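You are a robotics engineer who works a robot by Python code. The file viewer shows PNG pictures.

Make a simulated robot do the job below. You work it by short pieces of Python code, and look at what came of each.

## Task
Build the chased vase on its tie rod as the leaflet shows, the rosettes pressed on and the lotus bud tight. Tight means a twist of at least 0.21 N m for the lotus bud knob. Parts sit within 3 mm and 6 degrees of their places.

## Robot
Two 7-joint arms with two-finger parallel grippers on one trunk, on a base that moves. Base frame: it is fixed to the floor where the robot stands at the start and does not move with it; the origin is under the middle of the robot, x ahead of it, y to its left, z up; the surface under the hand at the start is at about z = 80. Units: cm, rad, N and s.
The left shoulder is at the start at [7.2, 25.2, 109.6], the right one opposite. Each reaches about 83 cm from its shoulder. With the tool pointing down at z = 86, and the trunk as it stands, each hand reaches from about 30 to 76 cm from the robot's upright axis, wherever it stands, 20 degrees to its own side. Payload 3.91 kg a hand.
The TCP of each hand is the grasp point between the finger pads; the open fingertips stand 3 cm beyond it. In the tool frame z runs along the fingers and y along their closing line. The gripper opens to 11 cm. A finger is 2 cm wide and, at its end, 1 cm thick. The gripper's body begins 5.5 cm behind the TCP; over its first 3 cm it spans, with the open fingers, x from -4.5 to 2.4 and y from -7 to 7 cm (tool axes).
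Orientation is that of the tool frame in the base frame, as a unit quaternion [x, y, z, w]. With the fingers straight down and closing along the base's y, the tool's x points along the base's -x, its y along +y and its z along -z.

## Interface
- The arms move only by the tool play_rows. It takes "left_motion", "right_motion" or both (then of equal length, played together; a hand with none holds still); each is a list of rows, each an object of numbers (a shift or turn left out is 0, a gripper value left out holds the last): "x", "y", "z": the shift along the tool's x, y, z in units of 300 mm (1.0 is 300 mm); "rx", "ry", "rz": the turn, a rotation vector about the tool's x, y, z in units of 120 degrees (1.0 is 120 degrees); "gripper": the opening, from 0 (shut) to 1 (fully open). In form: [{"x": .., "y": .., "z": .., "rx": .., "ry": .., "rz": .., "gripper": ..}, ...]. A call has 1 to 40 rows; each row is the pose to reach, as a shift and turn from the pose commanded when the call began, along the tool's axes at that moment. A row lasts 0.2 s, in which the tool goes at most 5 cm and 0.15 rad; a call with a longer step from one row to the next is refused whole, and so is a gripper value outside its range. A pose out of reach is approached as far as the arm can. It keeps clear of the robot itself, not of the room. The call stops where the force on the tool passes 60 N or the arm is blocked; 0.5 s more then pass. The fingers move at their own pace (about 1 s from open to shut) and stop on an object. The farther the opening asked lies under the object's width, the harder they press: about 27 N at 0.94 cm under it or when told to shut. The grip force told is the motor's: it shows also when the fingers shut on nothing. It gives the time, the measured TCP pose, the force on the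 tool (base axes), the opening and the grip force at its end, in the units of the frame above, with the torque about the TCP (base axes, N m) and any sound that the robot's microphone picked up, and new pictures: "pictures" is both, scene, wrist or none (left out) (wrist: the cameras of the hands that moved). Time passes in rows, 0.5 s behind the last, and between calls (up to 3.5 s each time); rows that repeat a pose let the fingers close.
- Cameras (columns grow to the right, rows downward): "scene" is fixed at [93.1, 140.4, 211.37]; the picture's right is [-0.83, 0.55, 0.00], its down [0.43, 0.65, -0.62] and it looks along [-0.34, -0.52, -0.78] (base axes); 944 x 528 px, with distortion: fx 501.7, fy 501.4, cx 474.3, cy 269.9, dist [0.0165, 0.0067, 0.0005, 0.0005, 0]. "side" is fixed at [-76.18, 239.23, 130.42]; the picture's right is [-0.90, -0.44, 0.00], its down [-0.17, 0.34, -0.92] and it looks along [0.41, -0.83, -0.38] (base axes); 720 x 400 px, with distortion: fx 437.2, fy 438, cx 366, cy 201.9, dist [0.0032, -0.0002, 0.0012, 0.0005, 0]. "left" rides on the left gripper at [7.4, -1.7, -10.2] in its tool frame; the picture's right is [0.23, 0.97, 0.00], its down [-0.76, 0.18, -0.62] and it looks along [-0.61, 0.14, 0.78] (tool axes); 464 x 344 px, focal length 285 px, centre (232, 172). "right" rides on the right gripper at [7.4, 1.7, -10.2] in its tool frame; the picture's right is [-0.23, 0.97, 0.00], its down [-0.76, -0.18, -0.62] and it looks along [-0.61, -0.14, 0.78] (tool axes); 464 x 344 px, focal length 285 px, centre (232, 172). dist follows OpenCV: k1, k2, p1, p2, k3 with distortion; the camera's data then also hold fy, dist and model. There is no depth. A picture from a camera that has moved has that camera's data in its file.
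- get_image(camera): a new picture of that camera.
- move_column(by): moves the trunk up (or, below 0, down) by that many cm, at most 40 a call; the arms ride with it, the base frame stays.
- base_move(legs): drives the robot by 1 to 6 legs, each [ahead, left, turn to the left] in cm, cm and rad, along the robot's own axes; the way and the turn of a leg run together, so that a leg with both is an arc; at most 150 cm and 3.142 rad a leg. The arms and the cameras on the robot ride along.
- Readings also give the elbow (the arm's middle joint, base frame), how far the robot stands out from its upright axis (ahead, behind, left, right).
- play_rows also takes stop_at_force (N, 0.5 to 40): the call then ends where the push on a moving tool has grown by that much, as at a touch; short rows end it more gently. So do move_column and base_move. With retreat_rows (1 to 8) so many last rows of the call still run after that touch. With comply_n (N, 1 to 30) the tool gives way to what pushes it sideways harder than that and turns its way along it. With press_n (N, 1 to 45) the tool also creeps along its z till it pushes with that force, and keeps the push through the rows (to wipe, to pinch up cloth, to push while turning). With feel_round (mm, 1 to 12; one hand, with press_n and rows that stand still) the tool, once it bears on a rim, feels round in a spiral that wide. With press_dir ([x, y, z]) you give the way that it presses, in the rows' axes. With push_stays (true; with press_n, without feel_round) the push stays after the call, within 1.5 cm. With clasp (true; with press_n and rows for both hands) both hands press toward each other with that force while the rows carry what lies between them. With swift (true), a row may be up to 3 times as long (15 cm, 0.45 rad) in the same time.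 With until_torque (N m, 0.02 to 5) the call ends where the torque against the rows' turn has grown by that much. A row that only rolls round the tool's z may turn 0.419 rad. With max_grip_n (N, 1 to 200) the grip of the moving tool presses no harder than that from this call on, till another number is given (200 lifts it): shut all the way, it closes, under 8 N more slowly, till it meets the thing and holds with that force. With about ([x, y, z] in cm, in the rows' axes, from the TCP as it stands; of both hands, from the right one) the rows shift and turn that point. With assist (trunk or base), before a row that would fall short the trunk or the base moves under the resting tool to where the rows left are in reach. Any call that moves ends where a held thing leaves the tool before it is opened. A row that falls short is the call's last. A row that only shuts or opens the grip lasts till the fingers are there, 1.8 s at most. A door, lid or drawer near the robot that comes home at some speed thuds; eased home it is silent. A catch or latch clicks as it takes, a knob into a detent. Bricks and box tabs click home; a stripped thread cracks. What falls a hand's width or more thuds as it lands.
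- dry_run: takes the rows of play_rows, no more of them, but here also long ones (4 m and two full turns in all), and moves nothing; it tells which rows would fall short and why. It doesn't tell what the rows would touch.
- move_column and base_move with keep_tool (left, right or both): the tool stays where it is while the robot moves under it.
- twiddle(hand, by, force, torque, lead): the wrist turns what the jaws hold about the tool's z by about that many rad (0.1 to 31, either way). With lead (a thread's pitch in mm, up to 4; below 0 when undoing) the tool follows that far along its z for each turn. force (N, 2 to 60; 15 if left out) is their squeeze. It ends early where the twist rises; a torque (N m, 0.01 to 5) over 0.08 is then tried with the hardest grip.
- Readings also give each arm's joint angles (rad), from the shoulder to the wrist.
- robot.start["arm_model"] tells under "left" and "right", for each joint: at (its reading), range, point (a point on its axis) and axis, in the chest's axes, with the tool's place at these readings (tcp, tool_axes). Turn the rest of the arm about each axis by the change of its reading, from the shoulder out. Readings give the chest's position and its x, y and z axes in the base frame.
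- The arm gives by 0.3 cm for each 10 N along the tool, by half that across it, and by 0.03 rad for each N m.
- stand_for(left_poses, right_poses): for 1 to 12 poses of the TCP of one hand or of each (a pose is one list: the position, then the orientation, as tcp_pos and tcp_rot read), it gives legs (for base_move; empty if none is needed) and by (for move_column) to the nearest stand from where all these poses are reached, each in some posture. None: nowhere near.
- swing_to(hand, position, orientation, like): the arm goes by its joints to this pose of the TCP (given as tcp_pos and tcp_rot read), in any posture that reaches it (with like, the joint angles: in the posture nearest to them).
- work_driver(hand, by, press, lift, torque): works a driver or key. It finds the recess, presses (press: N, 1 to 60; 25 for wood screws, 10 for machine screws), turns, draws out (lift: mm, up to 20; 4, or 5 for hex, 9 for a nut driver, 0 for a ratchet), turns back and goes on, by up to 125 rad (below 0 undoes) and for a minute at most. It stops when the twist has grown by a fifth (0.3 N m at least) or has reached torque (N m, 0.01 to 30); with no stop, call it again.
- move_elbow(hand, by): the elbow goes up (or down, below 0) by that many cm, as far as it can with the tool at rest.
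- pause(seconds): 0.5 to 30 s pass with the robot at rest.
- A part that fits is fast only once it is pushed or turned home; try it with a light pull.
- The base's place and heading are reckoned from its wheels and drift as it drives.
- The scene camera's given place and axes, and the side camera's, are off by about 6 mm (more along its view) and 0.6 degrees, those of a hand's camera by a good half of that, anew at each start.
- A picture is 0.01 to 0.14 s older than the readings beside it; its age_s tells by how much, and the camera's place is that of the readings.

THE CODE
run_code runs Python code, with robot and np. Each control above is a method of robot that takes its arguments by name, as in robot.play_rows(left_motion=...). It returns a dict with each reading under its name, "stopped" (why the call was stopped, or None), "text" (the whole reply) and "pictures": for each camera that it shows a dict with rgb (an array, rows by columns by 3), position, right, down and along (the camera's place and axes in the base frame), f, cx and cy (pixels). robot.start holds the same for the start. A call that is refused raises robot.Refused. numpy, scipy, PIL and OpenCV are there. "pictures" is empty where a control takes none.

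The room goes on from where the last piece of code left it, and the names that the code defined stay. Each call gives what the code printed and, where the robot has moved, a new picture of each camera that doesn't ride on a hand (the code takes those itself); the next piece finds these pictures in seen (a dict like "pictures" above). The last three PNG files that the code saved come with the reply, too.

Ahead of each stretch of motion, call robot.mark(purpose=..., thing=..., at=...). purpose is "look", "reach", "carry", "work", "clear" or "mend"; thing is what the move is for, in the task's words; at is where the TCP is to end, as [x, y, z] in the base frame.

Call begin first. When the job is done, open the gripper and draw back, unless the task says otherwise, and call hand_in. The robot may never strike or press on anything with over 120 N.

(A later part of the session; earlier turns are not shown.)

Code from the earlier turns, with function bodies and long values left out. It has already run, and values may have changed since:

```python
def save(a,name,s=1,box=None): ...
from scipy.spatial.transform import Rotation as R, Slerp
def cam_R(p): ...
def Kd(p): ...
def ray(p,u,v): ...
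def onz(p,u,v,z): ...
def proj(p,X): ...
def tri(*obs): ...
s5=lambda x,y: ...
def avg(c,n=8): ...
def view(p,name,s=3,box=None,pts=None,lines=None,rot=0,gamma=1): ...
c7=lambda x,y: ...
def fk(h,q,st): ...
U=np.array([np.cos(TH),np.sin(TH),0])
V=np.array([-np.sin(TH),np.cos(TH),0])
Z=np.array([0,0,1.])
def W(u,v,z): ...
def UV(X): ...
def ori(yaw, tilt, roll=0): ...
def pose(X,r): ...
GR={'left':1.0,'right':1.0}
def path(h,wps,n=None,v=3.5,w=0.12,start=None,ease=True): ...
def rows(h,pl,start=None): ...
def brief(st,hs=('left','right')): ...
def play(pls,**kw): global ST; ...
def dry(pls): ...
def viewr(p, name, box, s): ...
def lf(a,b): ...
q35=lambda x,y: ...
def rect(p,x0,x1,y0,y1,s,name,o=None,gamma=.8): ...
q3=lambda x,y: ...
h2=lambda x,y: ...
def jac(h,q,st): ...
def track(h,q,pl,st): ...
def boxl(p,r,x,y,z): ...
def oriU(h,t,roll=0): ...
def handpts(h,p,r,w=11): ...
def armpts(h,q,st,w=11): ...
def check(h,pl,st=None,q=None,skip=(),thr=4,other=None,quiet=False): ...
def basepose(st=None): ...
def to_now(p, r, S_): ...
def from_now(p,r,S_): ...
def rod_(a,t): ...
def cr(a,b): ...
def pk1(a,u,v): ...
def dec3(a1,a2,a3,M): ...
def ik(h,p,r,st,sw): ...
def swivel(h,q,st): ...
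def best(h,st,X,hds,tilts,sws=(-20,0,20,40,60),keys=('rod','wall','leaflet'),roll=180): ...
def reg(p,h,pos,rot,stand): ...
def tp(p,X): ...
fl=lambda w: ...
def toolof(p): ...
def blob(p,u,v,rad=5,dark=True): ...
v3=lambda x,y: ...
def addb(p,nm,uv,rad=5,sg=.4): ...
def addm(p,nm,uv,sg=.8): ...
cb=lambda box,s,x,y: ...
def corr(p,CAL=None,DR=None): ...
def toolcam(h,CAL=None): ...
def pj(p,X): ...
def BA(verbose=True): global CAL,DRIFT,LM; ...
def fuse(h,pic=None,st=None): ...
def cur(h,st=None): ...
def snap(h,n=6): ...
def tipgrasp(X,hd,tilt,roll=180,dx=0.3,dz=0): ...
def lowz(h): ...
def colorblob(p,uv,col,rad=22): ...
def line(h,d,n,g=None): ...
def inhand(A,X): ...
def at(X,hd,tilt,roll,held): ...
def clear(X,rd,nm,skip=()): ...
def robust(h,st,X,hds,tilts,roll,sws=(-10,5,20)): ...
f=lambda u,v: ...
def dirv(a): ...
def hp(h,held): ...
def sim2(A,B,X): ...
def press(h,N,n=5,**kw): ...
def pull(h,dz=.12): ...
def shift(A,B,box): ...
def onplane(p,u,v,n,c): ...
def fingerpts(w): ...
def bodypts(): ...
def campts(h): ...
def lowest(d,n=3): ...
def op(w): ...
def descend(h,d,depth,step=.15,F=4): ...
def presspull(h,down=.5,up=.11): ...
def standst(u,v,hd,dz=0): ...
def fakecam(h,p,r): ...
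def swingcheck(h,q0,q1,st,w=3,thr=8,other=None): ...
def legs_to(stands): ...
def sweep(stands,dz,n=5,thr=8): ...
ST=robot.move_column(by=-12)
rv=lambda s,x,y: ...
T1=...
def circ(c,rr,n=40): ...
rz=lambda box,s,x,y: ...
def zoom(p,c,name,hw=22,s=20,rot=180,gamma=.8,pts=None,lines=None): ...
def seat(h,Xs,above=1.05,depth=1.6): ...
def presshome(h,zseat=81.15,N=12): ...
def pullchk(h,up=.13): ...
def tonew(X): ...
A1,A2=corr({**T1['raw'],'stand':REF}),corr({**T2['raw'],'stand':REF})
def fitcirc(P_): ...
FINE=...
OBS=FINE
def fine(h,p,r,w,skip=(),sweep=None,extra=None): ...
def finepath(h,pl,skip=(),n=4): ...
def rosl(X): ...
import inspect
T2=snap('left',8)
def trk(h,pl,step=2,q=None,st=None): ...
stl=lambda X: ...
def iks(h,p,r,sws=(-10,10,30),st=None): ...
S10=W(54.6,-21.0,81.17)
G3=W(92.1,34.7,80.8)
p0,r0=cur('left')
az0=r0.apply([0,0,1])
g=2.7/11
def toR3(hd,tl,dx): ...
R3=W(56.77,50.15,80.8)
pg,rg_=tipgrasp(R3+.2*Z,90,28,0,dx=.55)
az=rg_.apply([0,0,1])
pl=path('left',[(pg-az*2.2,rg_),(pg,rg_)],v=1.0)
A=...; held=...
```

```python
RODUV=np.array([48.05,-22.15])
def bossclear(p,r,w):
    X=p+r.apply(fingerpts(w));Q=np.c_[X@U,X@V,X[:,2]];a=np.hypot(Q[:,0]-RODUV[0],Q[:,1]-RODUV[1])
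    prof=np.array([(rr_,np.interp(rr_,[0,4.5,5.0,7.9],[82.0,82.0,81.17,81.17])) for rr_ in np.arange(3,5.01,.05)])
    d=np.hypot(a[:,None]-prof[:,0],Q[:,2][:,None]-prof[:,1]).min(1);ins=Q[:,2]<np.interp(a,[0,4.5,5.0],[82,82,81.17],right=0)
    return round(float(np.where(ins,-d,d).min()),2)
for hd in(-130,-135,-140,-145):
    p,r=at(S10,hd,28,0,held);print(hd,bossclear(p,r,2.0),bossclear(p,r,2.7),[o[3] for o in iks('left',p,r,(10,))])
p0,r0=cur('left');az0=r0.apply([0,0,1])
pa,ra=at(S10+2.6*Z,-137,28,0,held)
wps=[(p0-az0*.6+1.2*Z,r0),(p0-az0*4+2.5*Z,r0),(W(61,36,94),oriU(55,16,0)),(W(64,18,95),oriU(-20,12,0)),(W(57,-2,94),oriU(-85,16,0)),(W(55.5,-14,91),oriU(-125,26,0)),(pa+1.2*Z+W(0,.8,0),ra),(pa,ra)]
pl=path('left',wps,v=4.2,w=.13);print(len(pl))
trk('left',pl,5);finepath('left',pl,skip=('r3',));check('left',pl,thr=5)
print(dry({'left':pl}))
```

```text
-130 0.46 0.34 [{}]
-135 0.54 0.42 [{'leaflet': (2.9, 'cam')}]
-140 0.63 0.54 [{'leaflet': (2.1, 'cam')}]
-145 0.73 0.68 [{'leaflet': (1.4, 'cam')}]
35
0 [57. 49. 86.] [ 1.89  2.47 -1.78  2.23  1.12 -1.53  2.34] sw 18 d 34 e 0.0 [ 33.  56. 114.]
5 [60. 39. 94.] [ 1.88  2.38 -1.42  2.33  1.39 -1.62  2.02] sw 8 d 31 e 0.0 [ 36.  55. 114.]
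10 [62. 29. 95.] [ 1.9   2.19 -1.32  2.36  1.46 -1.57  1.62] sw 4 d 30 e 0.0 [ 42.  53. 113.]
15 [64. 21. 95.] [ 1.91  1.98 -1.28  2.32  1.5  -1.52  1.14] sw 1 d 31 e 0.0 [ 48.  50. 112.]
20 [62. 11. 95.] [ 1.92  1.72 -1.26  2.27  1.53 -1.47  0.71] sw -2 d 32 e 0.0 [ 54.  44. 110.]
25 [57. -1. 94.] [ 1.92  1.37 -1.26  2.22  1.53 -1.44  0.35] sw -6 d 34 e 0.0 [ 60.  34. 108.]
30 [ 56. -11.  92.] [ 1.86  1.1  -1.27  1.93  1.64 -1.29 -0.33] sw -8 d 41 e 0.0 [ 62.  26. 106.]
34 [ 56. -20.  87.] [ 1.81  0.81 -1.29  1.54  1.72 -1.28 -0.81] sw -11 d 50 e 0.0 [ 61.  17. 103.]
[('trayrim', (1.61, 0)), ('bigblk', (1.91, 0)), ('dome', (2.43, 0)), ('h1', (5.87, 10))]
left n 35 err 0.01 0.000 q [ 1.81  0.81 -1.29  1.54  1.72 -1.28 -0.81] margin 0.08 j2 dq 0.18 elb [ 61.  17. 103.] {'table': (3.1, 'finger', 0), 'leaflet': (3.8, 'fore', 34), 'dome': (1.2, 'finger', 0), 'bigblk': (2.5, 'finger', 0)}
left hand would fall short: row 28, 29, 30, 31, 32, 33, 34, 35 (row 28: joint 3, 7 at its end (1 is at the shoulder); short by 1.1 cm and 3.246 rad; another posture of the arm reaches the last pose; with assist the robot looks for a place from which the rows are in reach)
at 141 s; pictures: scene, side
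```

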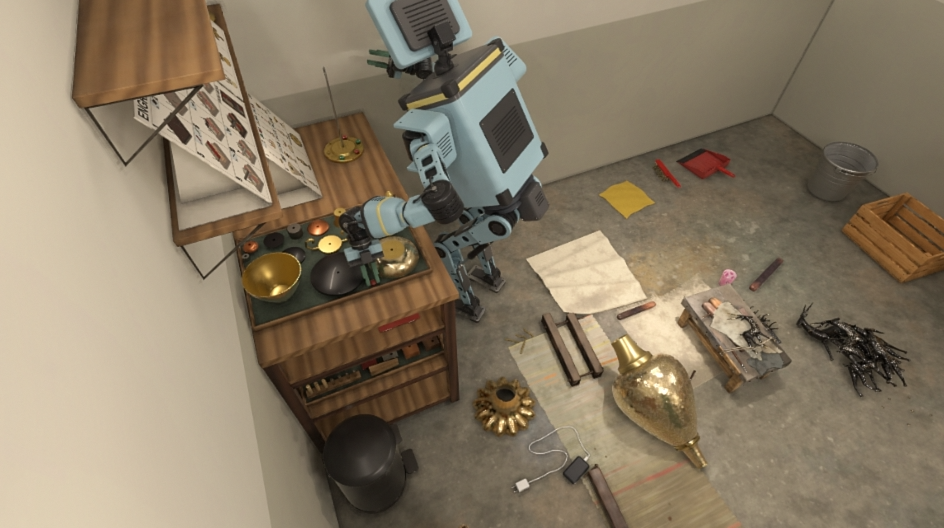

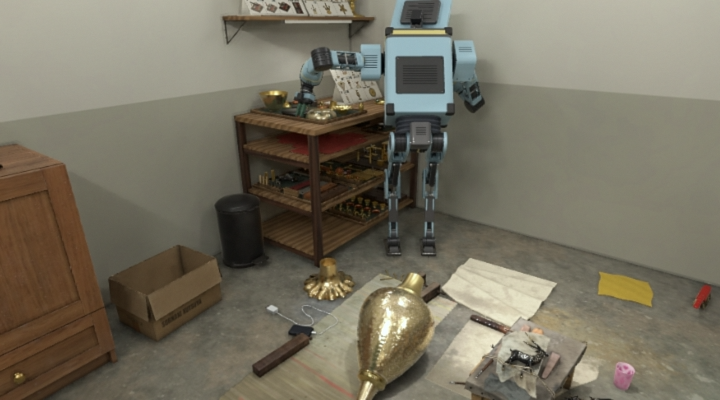

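```python
def rows(h,pl,start=None):
    p0,r0=start or cur(h);out=[];prev=np.zeros(3)
    for p,r,g in pl:
        d=r0.inv().apply(p-p0)/30;rv=(r0.inv()*r).as_rotvec();a=np.linalg.norm(rv)
        if a>1e-6:
            alt=rv/a*(a-2*np.pi)
            if np.linalg.norm(alt-prev)<np.linalg.norm(rv-prev): rv=alt
        prev=rv;rv=rv/np.radians(120)
        o=dict(x=d[0],y=d[1],z=d[2],rx=rv[0],ry=rv[1],rz=rv[2])
        if g is not None: o['gripper']=min(1,max(0,g))
        out.append({k:float(x) for k,x in o.items()})
    return out
rw=rows('left',pl);rvs=np.array([[o['rx'],o['ry'],o['rz']] for o in rw])*np.radians(120);print(np.linalg.norm(np.diff(rvs,axis=0),axis=1).max())
print(dry({'left':pl}))
```

```text
0.13894764807528603
every row is in reach
at 141 s; pictures: scene, side
```

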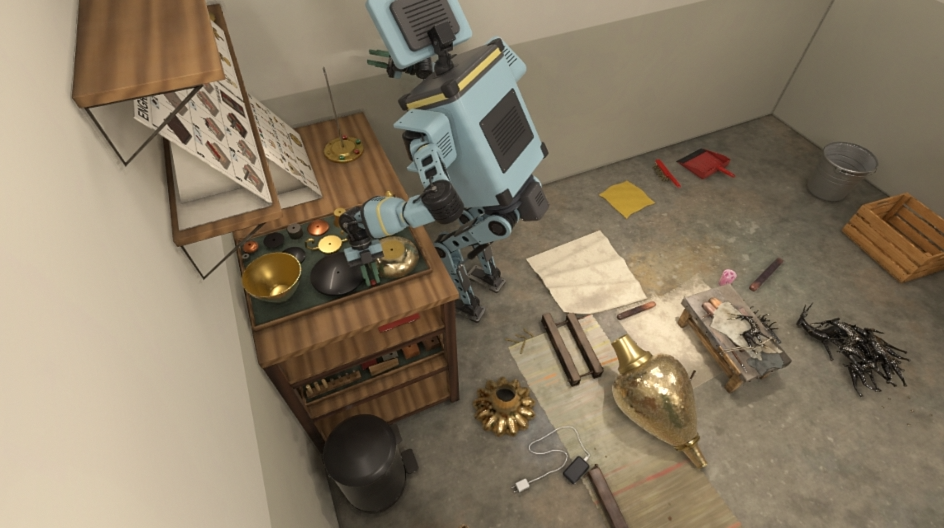

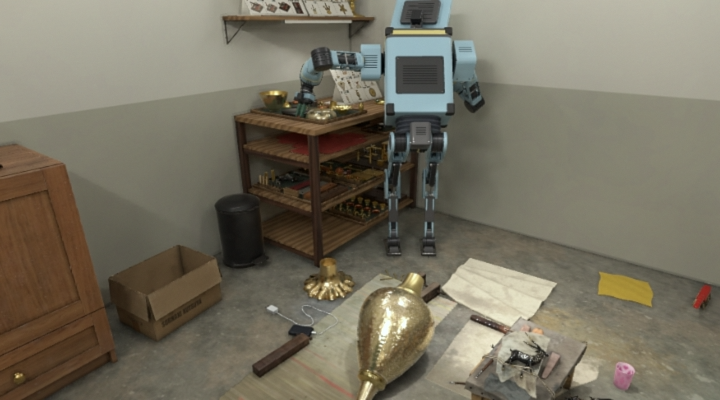

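```python
robot.mark(purpose='carry',thing='red rosette',at=pa.tolist())
play({'left':pl})
A=snap('left',8);A10=A
print(UV(hp('left',held)))
m=zoom(A,proj(A,S10+1.3*Z)[0],'a.png',hw=50,s=8,lines=rosl(hp('left',held))+stl(S10))
view(A,'b.png',2,rot=180,gamma=.8)
print({k:x for k,x in clear(*armpts('left',ST['left_joint angles'],ST,2)).items() if x[0]<6})
```

```text
t 148.2 stopped: None
left pos [ 51.26 -29.37  86.96] uv [ 55.55 -20.12  86.96] F [0.2, 0.5, -0.2] M [-0.02, -0.03, 0.03] w 2.0 g 26.8 elbow uv [ 60.65  17.01 102.44] q [1.796, 0.808, -1.276, 1.538, 1.705, -1.288, -0.805]
  > left joints allow a turn about the tool's z of: [2.094, -3.84]
[ 54.61 -20.98  83.64]
{'rod': (5.7, 'finger'), 'table': (4.5, 'finger'), 'leaflet': (3.8, 'fore')}
at 148 s; pictures: scene, side, a.png, b.png
```

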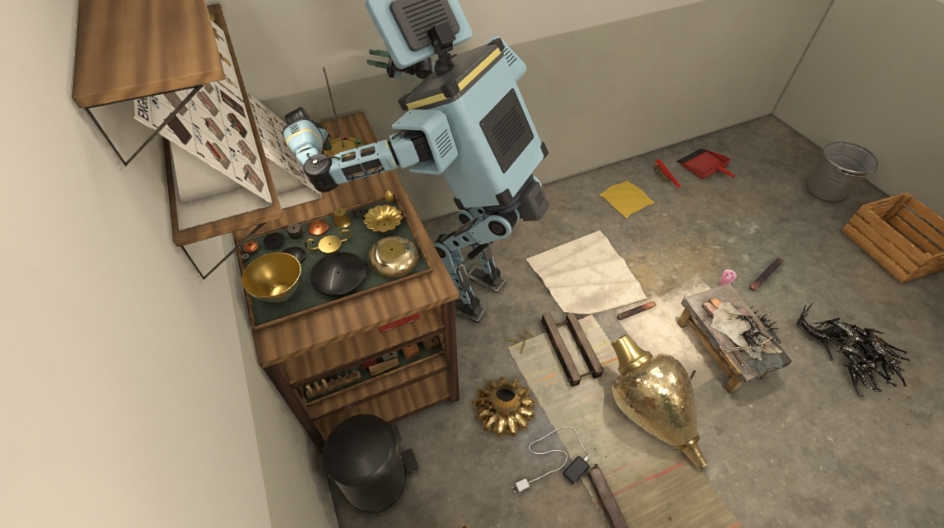

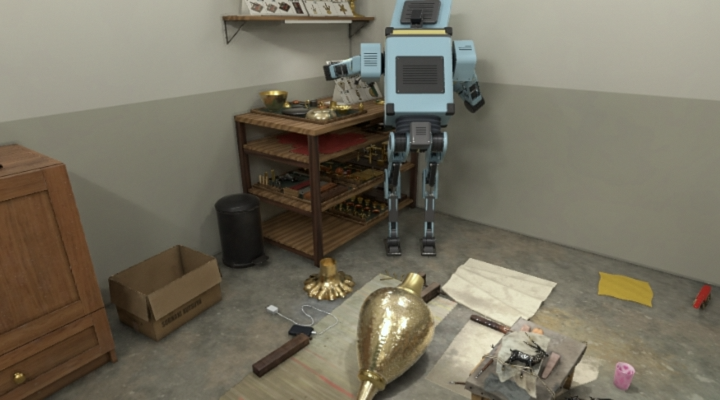

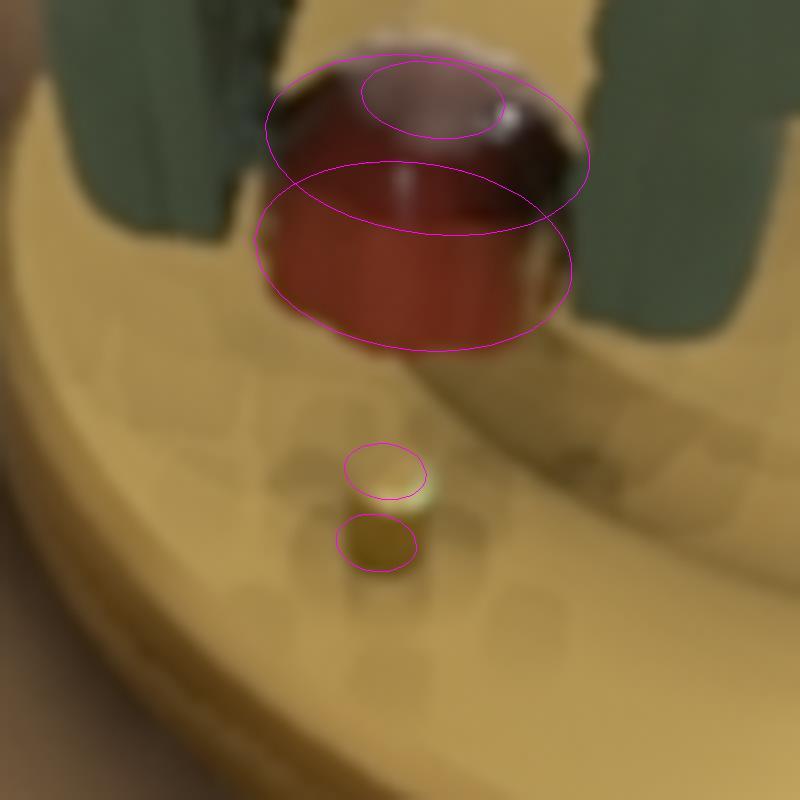

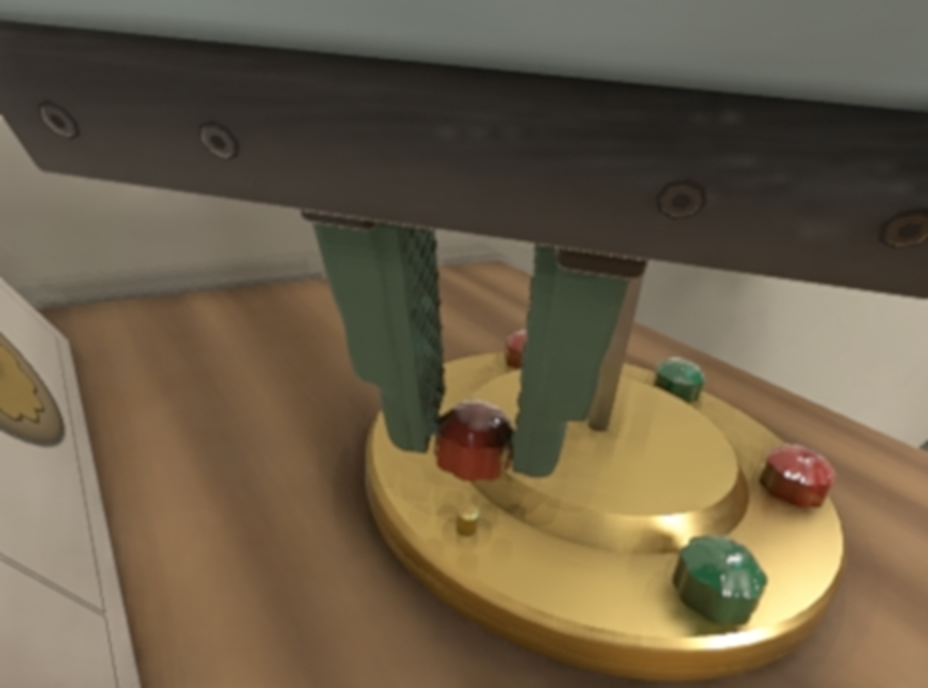

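```python
Xs=onz(A,*m(390,478),81.8) if False else None
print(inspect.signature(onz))
S10b=S10+W(0.02,0.06,0)
def seat2(h,Xs,above=.85):
    p,r=cur(h);tg=Xs+above*Z-r.apply(held)
    pl=path(h,[(tg,r)],v=.7,ease=False)
    play({h:pl},stop_at_force=4);A=snap(h);print('held at',UV(hp(h,held)));return A
robot.mark(purpose='work',thing='press red rosette onto its stud',at=(S10-cur('left')[1].apply(held)).tolist())
A=seat2('left',S10b)
e=hp('left',held)-S10b
if np.hypot(e[0],e[1])<.2 and ST['stopped'] is None:
    press('left',12,n=3,feel_round=3)
    A=snap('left');print('held at',UV(hp('left',held)))
m=zoom(A,proj(A,S10+.6*Z)[0],'a.png',hw=50,s=8,lines=rosl(S10))
```

```text
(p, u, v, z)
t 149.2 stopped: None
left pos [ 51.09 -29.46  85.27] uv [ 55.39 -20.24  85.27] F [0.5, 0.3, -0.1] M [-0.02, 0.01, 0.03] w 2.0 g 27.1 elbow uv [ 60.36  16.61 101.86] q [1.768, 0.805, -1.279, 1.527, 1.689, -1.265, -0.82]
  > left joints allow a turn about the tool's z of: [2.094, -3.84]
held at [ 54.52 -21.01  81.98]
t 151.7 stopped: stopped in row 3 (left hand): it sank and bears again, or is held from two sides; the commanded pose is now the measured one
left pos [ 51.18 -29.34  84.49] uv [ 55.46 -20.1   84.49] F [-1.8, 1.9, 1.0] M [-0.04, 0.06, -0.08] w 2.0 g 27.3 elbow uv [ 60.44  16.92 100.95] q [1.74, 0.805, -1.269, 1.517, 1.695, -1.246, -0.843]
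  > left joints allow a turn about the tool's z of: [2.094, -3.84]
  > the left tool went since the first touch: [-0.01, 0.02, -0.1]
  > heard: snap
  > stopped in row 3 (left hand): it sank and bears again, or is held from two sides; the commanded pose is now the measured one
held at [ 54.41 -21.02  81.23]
at 152 s; pictures: scene, side, a.png
```

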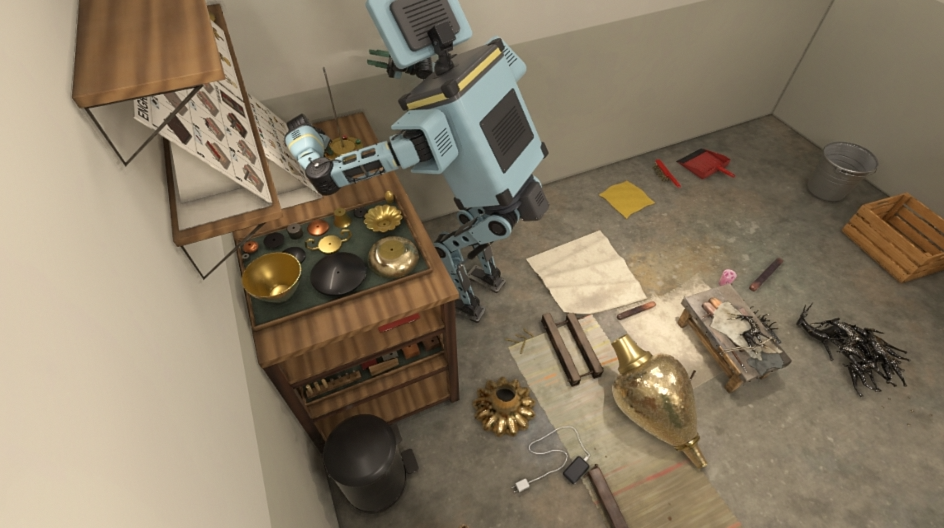

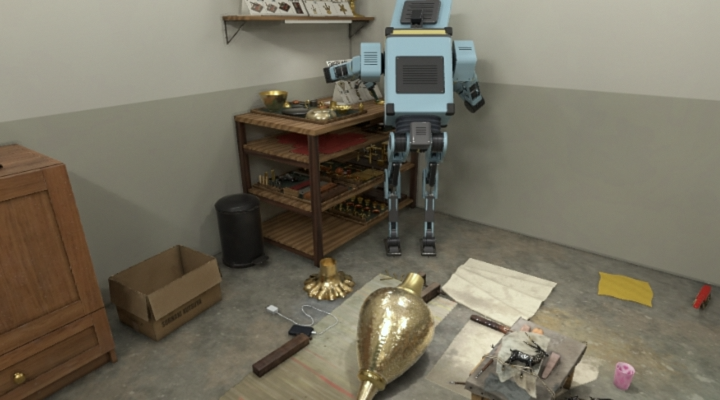

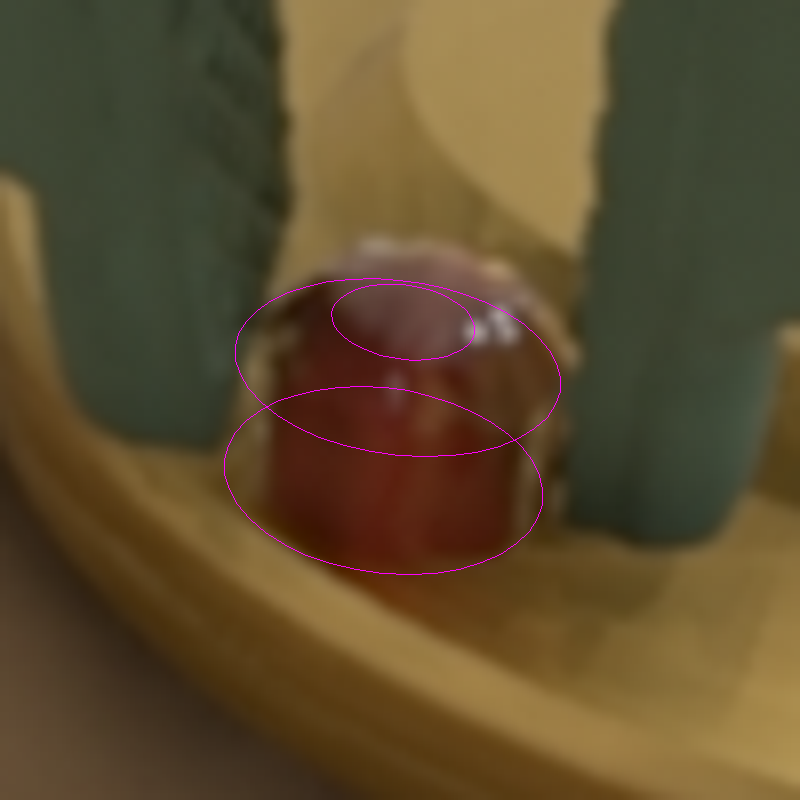

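```python
robot.mark(purpose='work',thing='check red rosette with a light pull',at=cur('left')[0].tolist())
A=pullchk('left',.13)
m=zoom(A,proj(A,S10+.6*Z)[0],'a.png',hw=50,s=8,lines=rosl(S10))
```

```text
t 152.7 stopped: None
left pos [ 51.17 -29.35  84.5 ] uv [ 55.45 -20.12  84.5 ] F [-2.0, 3.2, -1.0] M [-0.06, -0.03, -0.07] w 2.0 g 27.1 elbow uv [ 60.36  16.85 100.86] q [1.742, 0.803, -1.271, 1.517, 1.693, -1.25, -0.84]
  > left joints allow a turn about the tool's z of: [2.094, -3.84]
held at [ 54.46 -21.01  81.23]
at 153 s; pictures: scene, side, a.png
```

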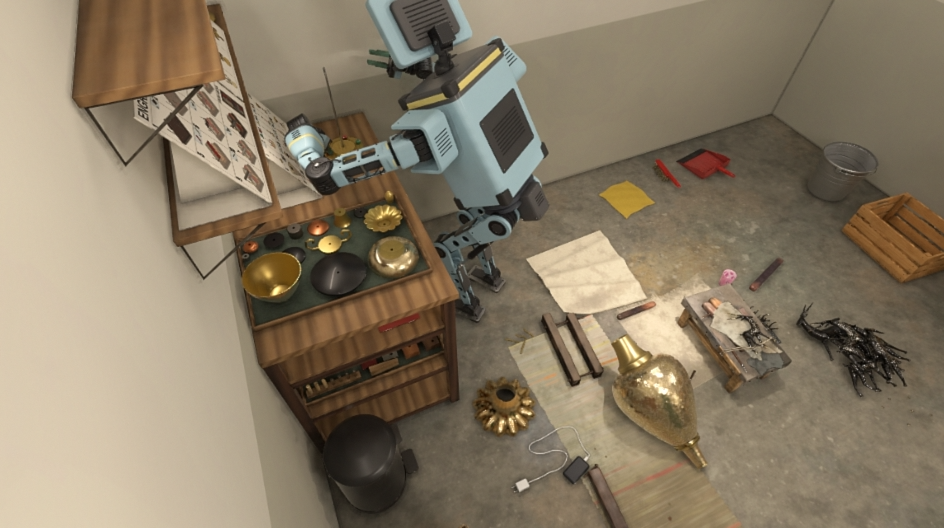

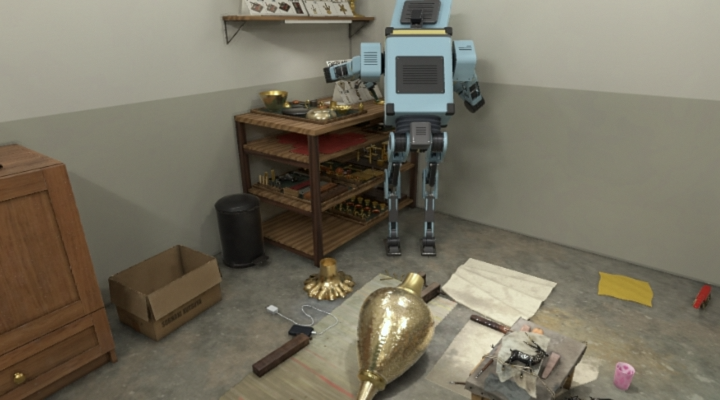

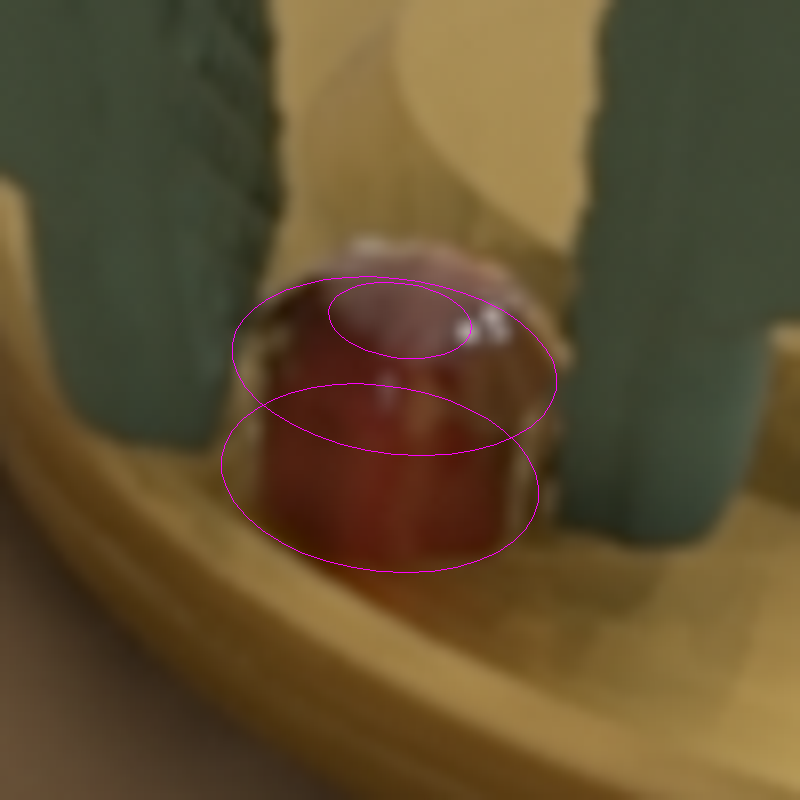

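```python
p,r=cur('left');F=np.array(ST['left_ft_force']);d=np.array([F[0]/70,F[1]/70,.12])
play({'left':[(p+d,r,None)]*4});A=snap('left');print('held at',UV(hp('left',held)))
```

```text
t 153.6 stopped: None
left pos [ 51.17 -29.36  84.5 ] uv [ 55.46 -20.13  84.5 ] F [-1.3, 2.8, -1.6] M [0.04, -0.04, -0.05] w 2.0 g 27.3 elbow uv [ 60.46  16.94 100.88] q [1.744, 0.803, -1.271, 1.518, 1.691, -1.25, -0.838]
  > left joints allow a turn about the tool's z of: [2.094, -3.84]
held at [ 54.46 -21.01  81.23]
at 154 s; pictures: scene, side
```

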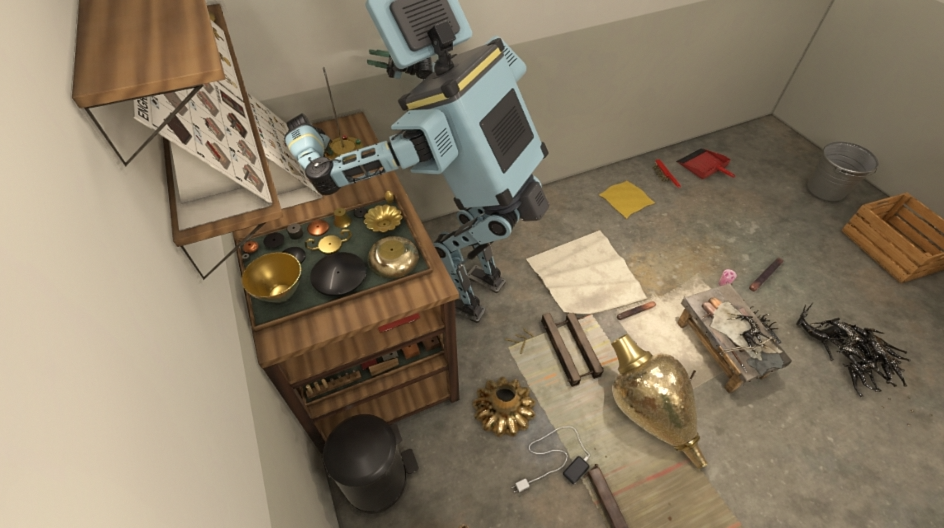

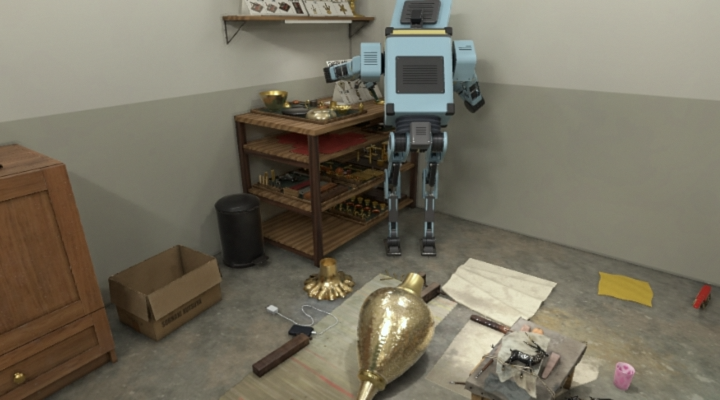

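```python
p,r=cur('left');d=np.array([0,0,.12])
play({'left':[(p+d,r,None)]*4});A=snap('left');print('held at',UV(hp('left',held)))
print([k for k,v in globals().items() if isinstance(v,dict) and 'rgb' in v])
```

```text
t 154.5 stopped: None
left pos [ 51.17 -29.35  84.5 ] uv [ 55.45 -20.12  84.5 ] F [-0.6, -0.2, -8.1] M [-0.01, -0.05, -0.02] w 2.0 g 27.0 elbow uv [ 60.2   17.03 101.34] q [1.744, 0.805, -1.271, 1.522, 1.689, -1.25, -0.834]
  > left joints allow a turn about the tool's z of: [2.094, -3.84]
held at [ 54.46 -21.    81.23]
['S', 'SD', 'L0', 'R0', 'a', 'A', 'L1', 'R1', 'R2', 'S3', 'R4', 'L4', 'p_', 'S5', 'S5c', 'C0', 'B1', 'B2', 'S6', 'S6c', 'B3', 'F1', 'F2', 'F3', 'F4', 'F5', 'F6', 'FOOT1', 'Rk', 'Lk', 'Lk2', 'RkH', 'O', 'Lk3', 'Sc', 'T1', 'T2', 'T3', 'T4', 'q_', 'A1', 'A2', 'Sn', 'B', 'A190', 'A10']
at 155 s; pictures: scene, side
```

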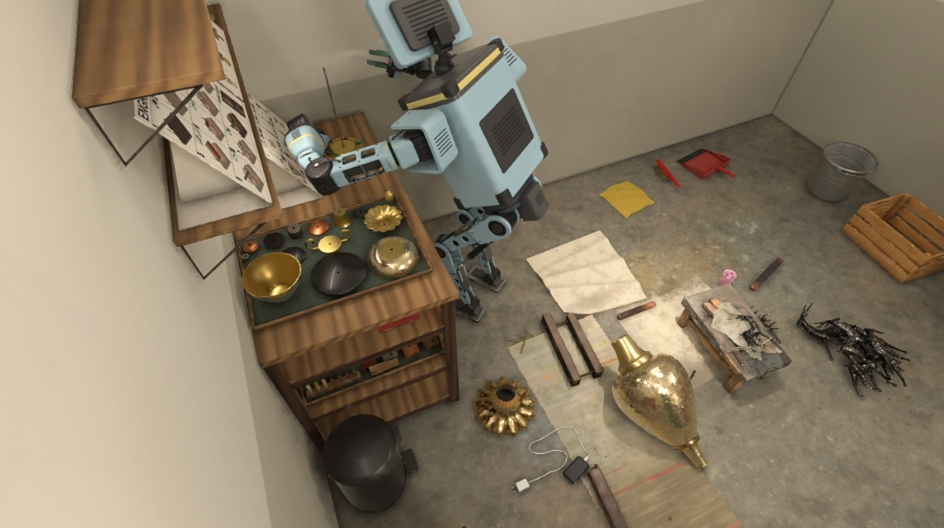

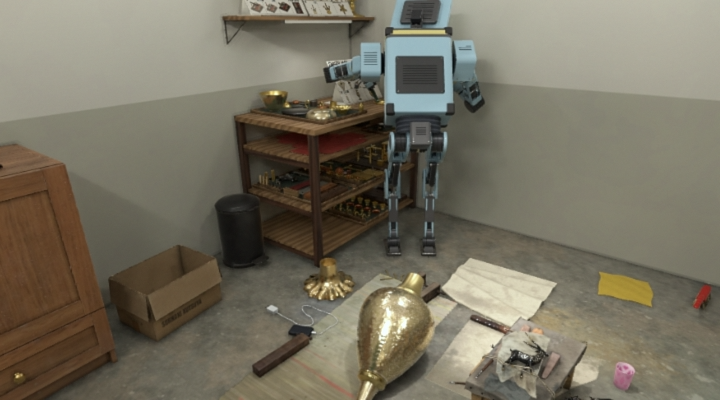

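```python
print(FINE is OBS)
res=[]
for roll in(0,180):
  for hd in range(-180,180,10):
    for tl in (10,15,20,25,30,35,40,45,50,55,60):
        pg,rg_=tipgrasp(G3+.17*Z,hd,tl,roll,dx=.45)
        f=fine('left',pg,rg_,2.5,skip=('g3',));res.append((min(f.values()),roll,hd,tl,lowest(f,3)))
res.sort(key=lambda x:-x[0])
for x in res[:12]:print(x)
for nm in ['T1','T3','T4','A1','A2','Lk','Lk2','Lk3','Rk','RkH','O','B1','B2','B3']:
    q=globals()[nm];c=proj(q,W(84.8,42.5,88))[0];dpt=(W(84.8,42.5,88)-q['position'])@q['along'];print(nm,UV(q['position']).round(0),c.round(0),round(dpt))
```

```text
True
(-0.1, 180, 60, 60, [('back', -0.1), ('trayrim', -0.09), ('belltop', -0.01)])
(-0.17, 180, 50, 55, [('bowl', -0.17), ('trayrim', 0.04), ('belltop', 0.18)])
(-0.26, 180, 50, 60, [('belltop', -0.26), ('trayrim', 0.09), ('bowl', 0.46)])
(-0.42, 0, 60, 55, [('back', -0.42), ('saucer', -0.14), ('trayrim', -0.11)])
(-0.42, 180, 60, 55, [('back', -0.42), ('trayrim', -0.11), ('belltop', 0.41)])
(-0.43, 0, 50, 55, [('saucer', -0.43), ('bowl', -0.17), ('trayrim', 0.04)])
(-0.5, 0, 50, 60, [('saucer', -0.5), ('belltop', -0.26), ('trayrim', 0.09)])
(-0.5, 0, 60, 60, [('saucer', -0.5), ('back', -0.1), ('trayrim', -0.09)])
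(-0.76, 0, 60, 50, [('back', -0.76), ('trayrim', -0.14), ('bowl', 0.51)])
(-0.76, 180, 60, 50, [('back', -0.76), ('trayrim', -0.14), ('bowl', 0.51)])
(-0.81, 0, 50, 50, [('bowl', -0.81), ('trayrim', 0.0), ('belltop', 0.58)])
(-0.81, 180, 50, 50, [('bowl', -0.81), ('trayrim', 0.0), ('belltop', 0.58)])
T1 [ 58.  23. 106.] [351. 189.] 35
T3 [68. 27. 91.] [200. 304.] 21
T4 [67. 28. 91.] [199. 301.] 21
A1 [ 57.  23. 106.] [351. 189.] 35
A2 [67. 27. 95.] [206. 250.] 24
Lk [ 30.  43. 133.] [166. 229.] 67
Lk2 [ 31.   2. 133.] [644.  67.] 45
Lk3 [ 31.   2. 121.] [754. 100.] 36
Rk [ 19. -33. 114.] [354. 219.] 94
RkH [ 19. -33. 114.] [354. 219.] 94
O [ 18. -33. 102.] [317. 226.] 95
B1 [ 50.  15. 107.] [-435. -501.] 14
B2 [ 49.  15. 107.] [-449. -532.] 14
B3 [ 49.  15. 118.] [-128. -247.] 25
at 155 s; pictures: none, as the robot has not moved
```

```python
BC=np.array([84.8,42.5])
def bowll(c,z0=80.8):
    return [circ(W(c[0],c[1],z0+z),rr_) for rr_,z in ((3,0),(5.6,3.2),(7.7,7.2),(8.5,10.1))]
view(T1,'a.png',2.5,rot=180,gamma=.8,lines=bowll(BC))
view(A2,'b.png',2.5,rot=180,gamma=.8,lines=bowll(BC))
S=avg('scene',8);S['hand']='scene';S=corr(S)
zoom(S,proj(S,W(84.8,42.5,87))[0],'c.png',hw=45,s=10,rot=0,lines=bowll(BC)[3:])
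```

```text
at 155 s; pictures: a.png, b.png, c.png
```

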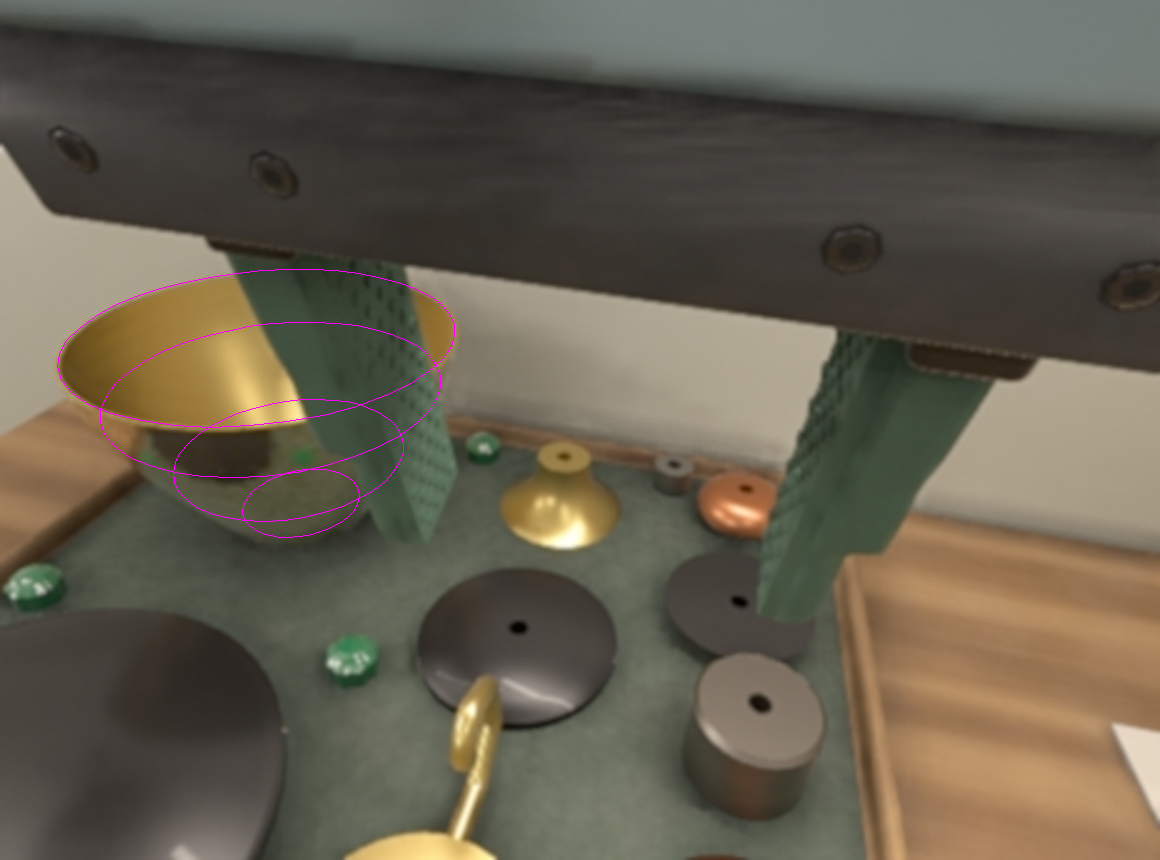

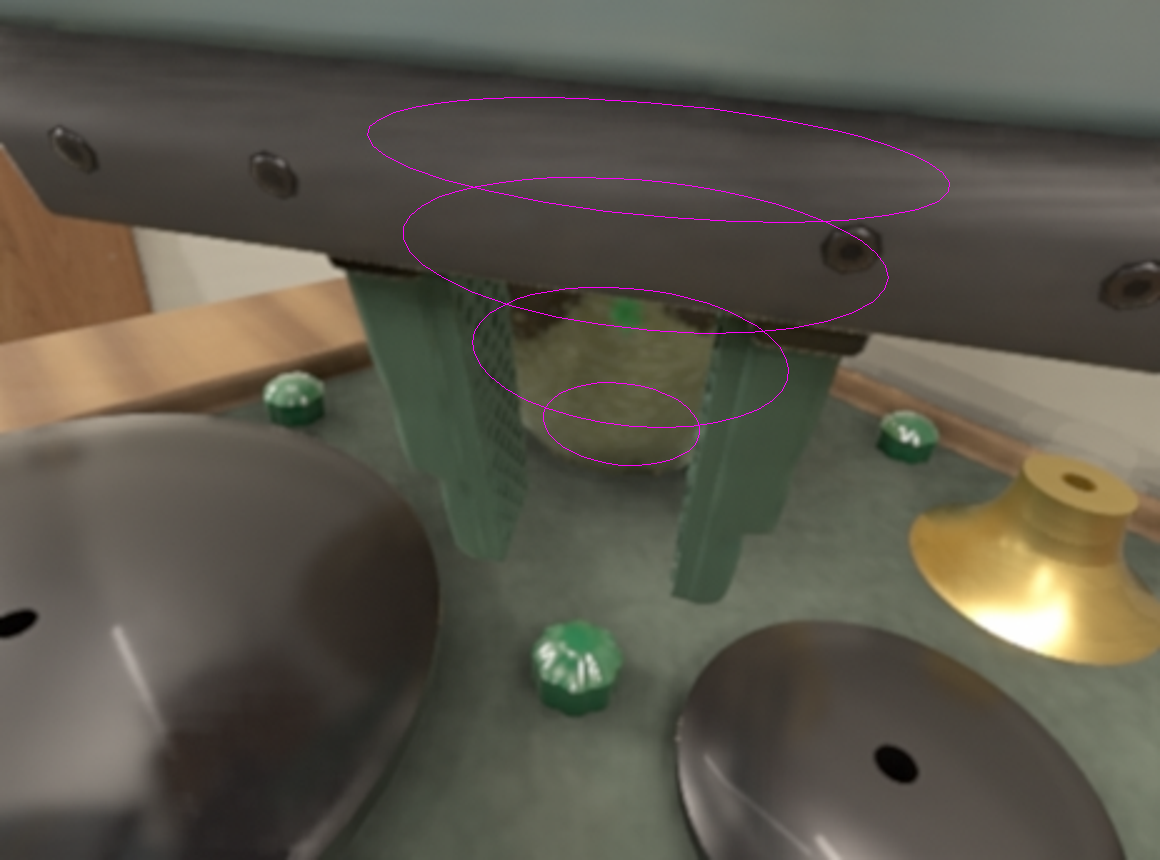

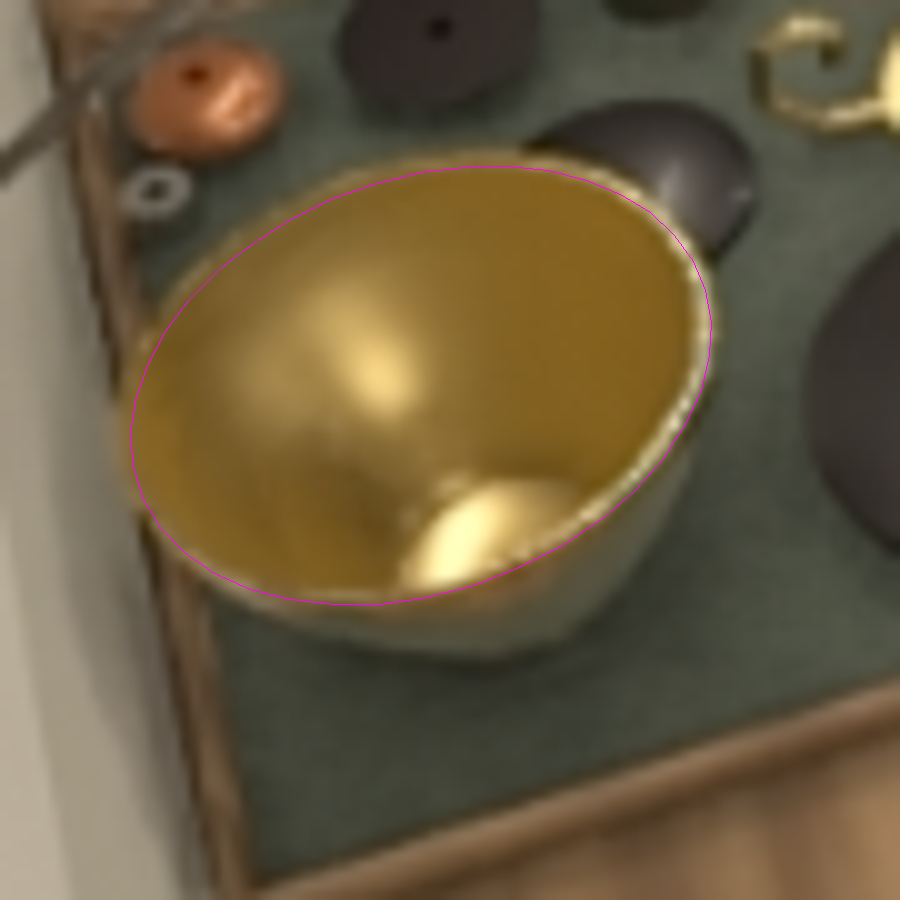

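```python
view(T2,'a.png',4,box=(230,100,464,260),rot=180,gamma=.8,lines=[circ(W(84.8,42.5,80.8+z),rr_) for rr_,z in ((3.1,0),(4.1,.95),(5.7,3.2),(6.8,5.2),(7.7,7.2))])
for px in [(260,365),(457,295),(243,220)]: print(UV(onz(S,px[0],px[1],80)))
old=FINE['bowl']
for bc in [(79,47.5),(79.5,46.8),(78.5,47.3),(85,47.3),(80,57),(50,3)]:
    FINE['bowl']=(bc[0],bc[1],8.55,91);res=[]
    for hd in range(-40,70,5):
        for tl in (22,25,28,32):
            pg,rg_=tipgrasp(G3+.2*Z,hd,tl,0,dx=.55)
            f=fine('left',pg,rg_,2.6,skip=('g3',));f['bowl']-=.5;f['back']-=.3;res.append((min(f.values()),hd,tl,lowest(f,4)))
    res.sort(key=lambda x:-x[0]);print(bc,res[0],[x for x in res if x[2]==25][0])
FINE['bowl']=old
```

```text
[95.32 65.04 80.  ]
[33.53 64.99 80.  ]
[91.54  2.68 80.  ]
(79, 47.5) (0.18, 20, 32, [('trayrim', 0.18), ('bowl', 0.6299999999999999), ('back', 0.9199999999999999), ('bell', 1.25)]) (-0.02, -15, 25, [('trayrim', -0.02), ('bowl', 0.36), ('back', 0.96), ('bell', 1.03)])
(79.5, 46.8) (0.14, 25, 32, [('trayrim', 0.14), ('bowl', 0.55), ('back', 0.8), ('bell', 1.37)]) (-0.02, 25, 25, [('trayrim', -0.02), ('bowl', 0.22999999999999998), ('back', 0.6499999999999999), ('bell', 1.53)])
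(78.5, 47.3) (0.23, -5, 22, [('trayrim', 0.23), ('bowl', 0.44999999999999996), ('bell', 1.04), ('back', 1.22)]) (0.11, -10, 25, [('trayrim', 0.11), ('bowl', 0.28), ('bell', 1.01), ('back', 1.1099999999999999)])
(85, 47.3) (-0.19999999999999998, 40, 32, [('back', -0.19999999999999998), ('bowl', -0.09000000000000002), ('trayrim', -0.06), ('bell', 1.82)]) (-0.9299999999999999, 35, 25, [('bowl', -0.9299999999999999), ('back', -0.5), ('trayrim', -0.17), ('bell', 1.86)])
(80, 57) (0.57, 0, 32, [('trayrim', 0.57), ('bell', 0.96), ('back', 1.55), ('belltop', 1.72)]) (0.44, 0, 25, [('trayrim', 0.44), ('bell', 1.04), ('back', 1.44), ('belltop', 1.88)])
(50, 3) (0.57, 0, 32, [('trayrim', 0.57), ('bell', 0.96), ('back', 1.55), ('belltop', 1.72)]) (0.44, 0, 25, [('trayrim', 0.44), ('bell', 1.04), ('back', 1.44), ('belltop', 1.88)])
at 155 s; pictures: a.png
```

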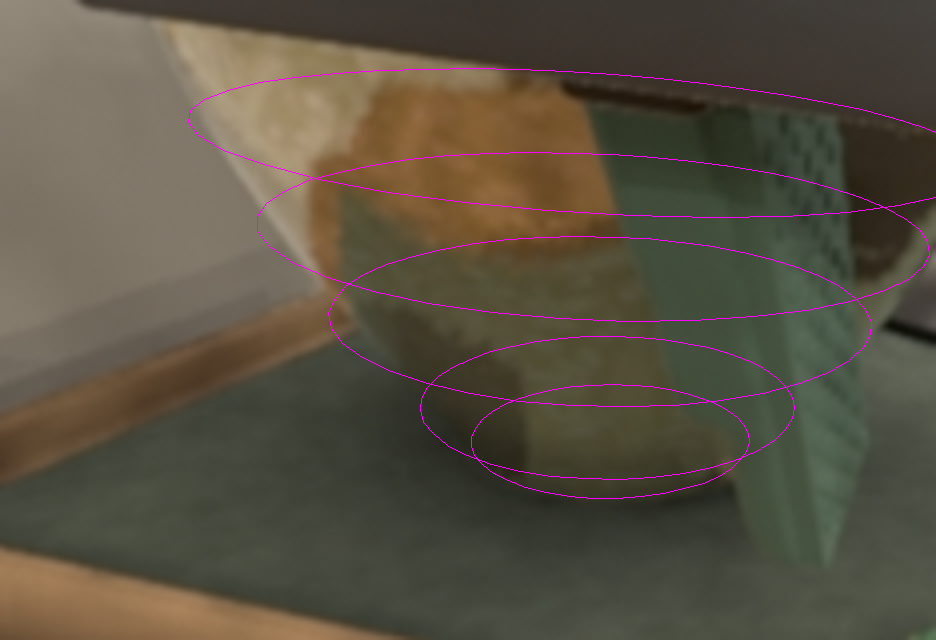

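```python
def rimgrasp(c,z0,hd,side,lean=18,depth=.3):
    """side=+1: bowl centre on the tool's +y side"""
    r=oriU(hd,0,0)*R.from_euler('x',-side*lean,degrees=True)
    out=dirv(hd-90*side);rim=W(c[0],c[1],z0+10.15)+8.36*out
    return rim+r.apply([0,0,depth]),r
print(dirv(0),U)
p0,r0=cur('left');az0=r0.apply([0,0,1]);g=2.7/11
pb,rb=rimgrasp(BC,80.8,-45,1);azb=rb.apply([0,0,1]);print(UV(pb),UV(azb))
GR['left']=g
ps=p0-.35*Z
wps=[(p0+1.2*Z-az0*.3,r0,g),(p0+4*Z+W(0,1.5,0),r0,g),(W(56,-11,92),oriU(-122,24,0),g),(W(59,2,95),oriU(-100,14,0),g),(W(70,22,98),oriU(-70,5,0)*R.from_euler('x',-8,degrees=True),.27),(pb-azb*6.5,rb,.3)]
pl=[(ps,r0,0.0),(ps,r0,g)]+path('left',wps,v=4.2,w=.13,start=(ps,r0));print(len(pl))
trk('left',pl,5);finepath('left',pl);check('left',pl,thr=5)
print(dry({'left':pl+[(pb,rb,.3),(pb+W(-4.8,16,2),rb,.3)]}))
```

```text
[ 0.99 -0.17  0.  ] [ 0.99 -0.17  0.  ]
[78.95 36.65 90.66] [ 0.22  0.22 -0.95]
20
0 [ 55. -20.  84.] [ 1.74  0.8  -1.27  1.52  1.69 -1.25 -0.84] sw -11 d 51 e 0.0 [ 60.  17. 101.]
5 [ 56. -12.  92.] [ 1.83  1.08 -1.23  1.89  1.67 -1.32 -0.45] sw -9 d 42 e 0.0 [ 62.  25. 105.]
10 [61.  7. 96.] [ 1.9   1.6  -1.19  2.18  1.67 -1.52 -0.09] sw -5 d 35 e 0.0 [ 56.  41. 110.]
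15 [72. 25. 98.] [ 1.89  1.92 -1.19  1.97  1.54 -1.62 -0.13] sw -3 d 40 e 0.0 [ 50.  49. 112.]
19 [78. 35. 97.] [ 1.83  1.96 -1.24  1.74  1.37 -1.61 -0.07] sw 1 d 46 e 0.0 [ 49.  49. 113.]
[('bowl', (3.43, 19)), ('h2', (8.61, 17)), ('neck', (9.1, 12)), ('cyl', (11.36, 13))]
left n 20 err 0.03 0.000 q [ 1.83  1.96 -1.24  1.74  1.37 -1.61 -0.07] margin 0.33 j4 dq 0.18 elb [ 49.  49. 113.] {'table': (1.7, 'finger', 0), 'leaflet': (2.4, 'cam', 0)}
every row is in reach
at 155 s; pictures: scene, side
```

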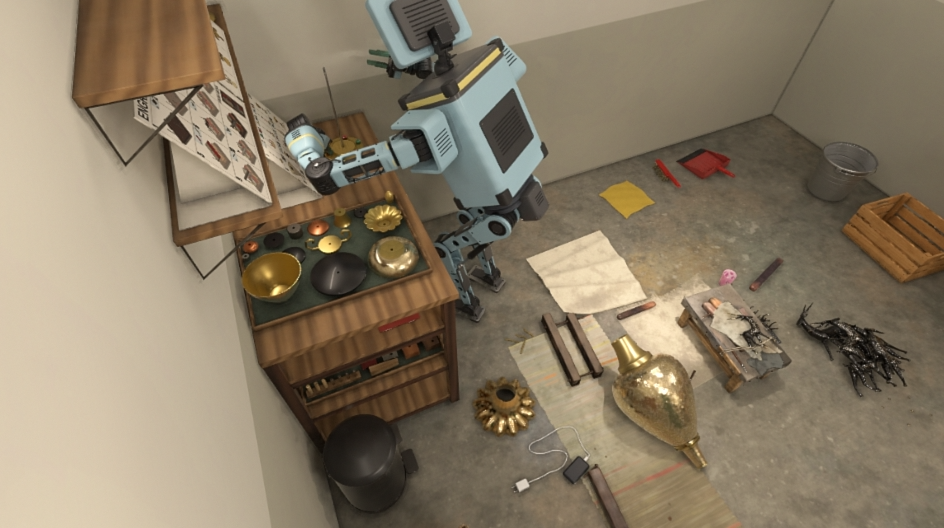

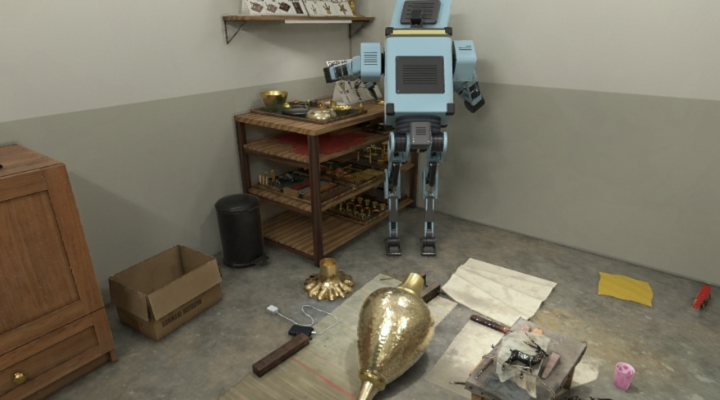

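```python
robot.mark(purpose='reach',thing='bowl (it blocks the last green rosette)',at=pb.tolist())
play({'left':pl})
A=snap('left',8);AB=A
view(A,'a.png',2.5,rot=180,gamma=.8,lines=[circ(W(84.8,42.5,90.95),8.55)])
```

```text
t 158.9 stopped: None
left pos [82.43 21.65 96.78] uv [77.48 35.5  96.78] F [1.1, -0.1, -0.3] M [0.0, -0.04, 0.0] w 3.21 g 0.1 elbow uv [ 48.72  49.43 112.93] q [1.82, 1.957, -1.244, 1.73, 1.374, -1.606, -0.07]
  > left joints allow a turn about the tool's z of: [2.967, -3.142]
  > heard: pop
at 159 s; pictures: scene, side, a.png
```

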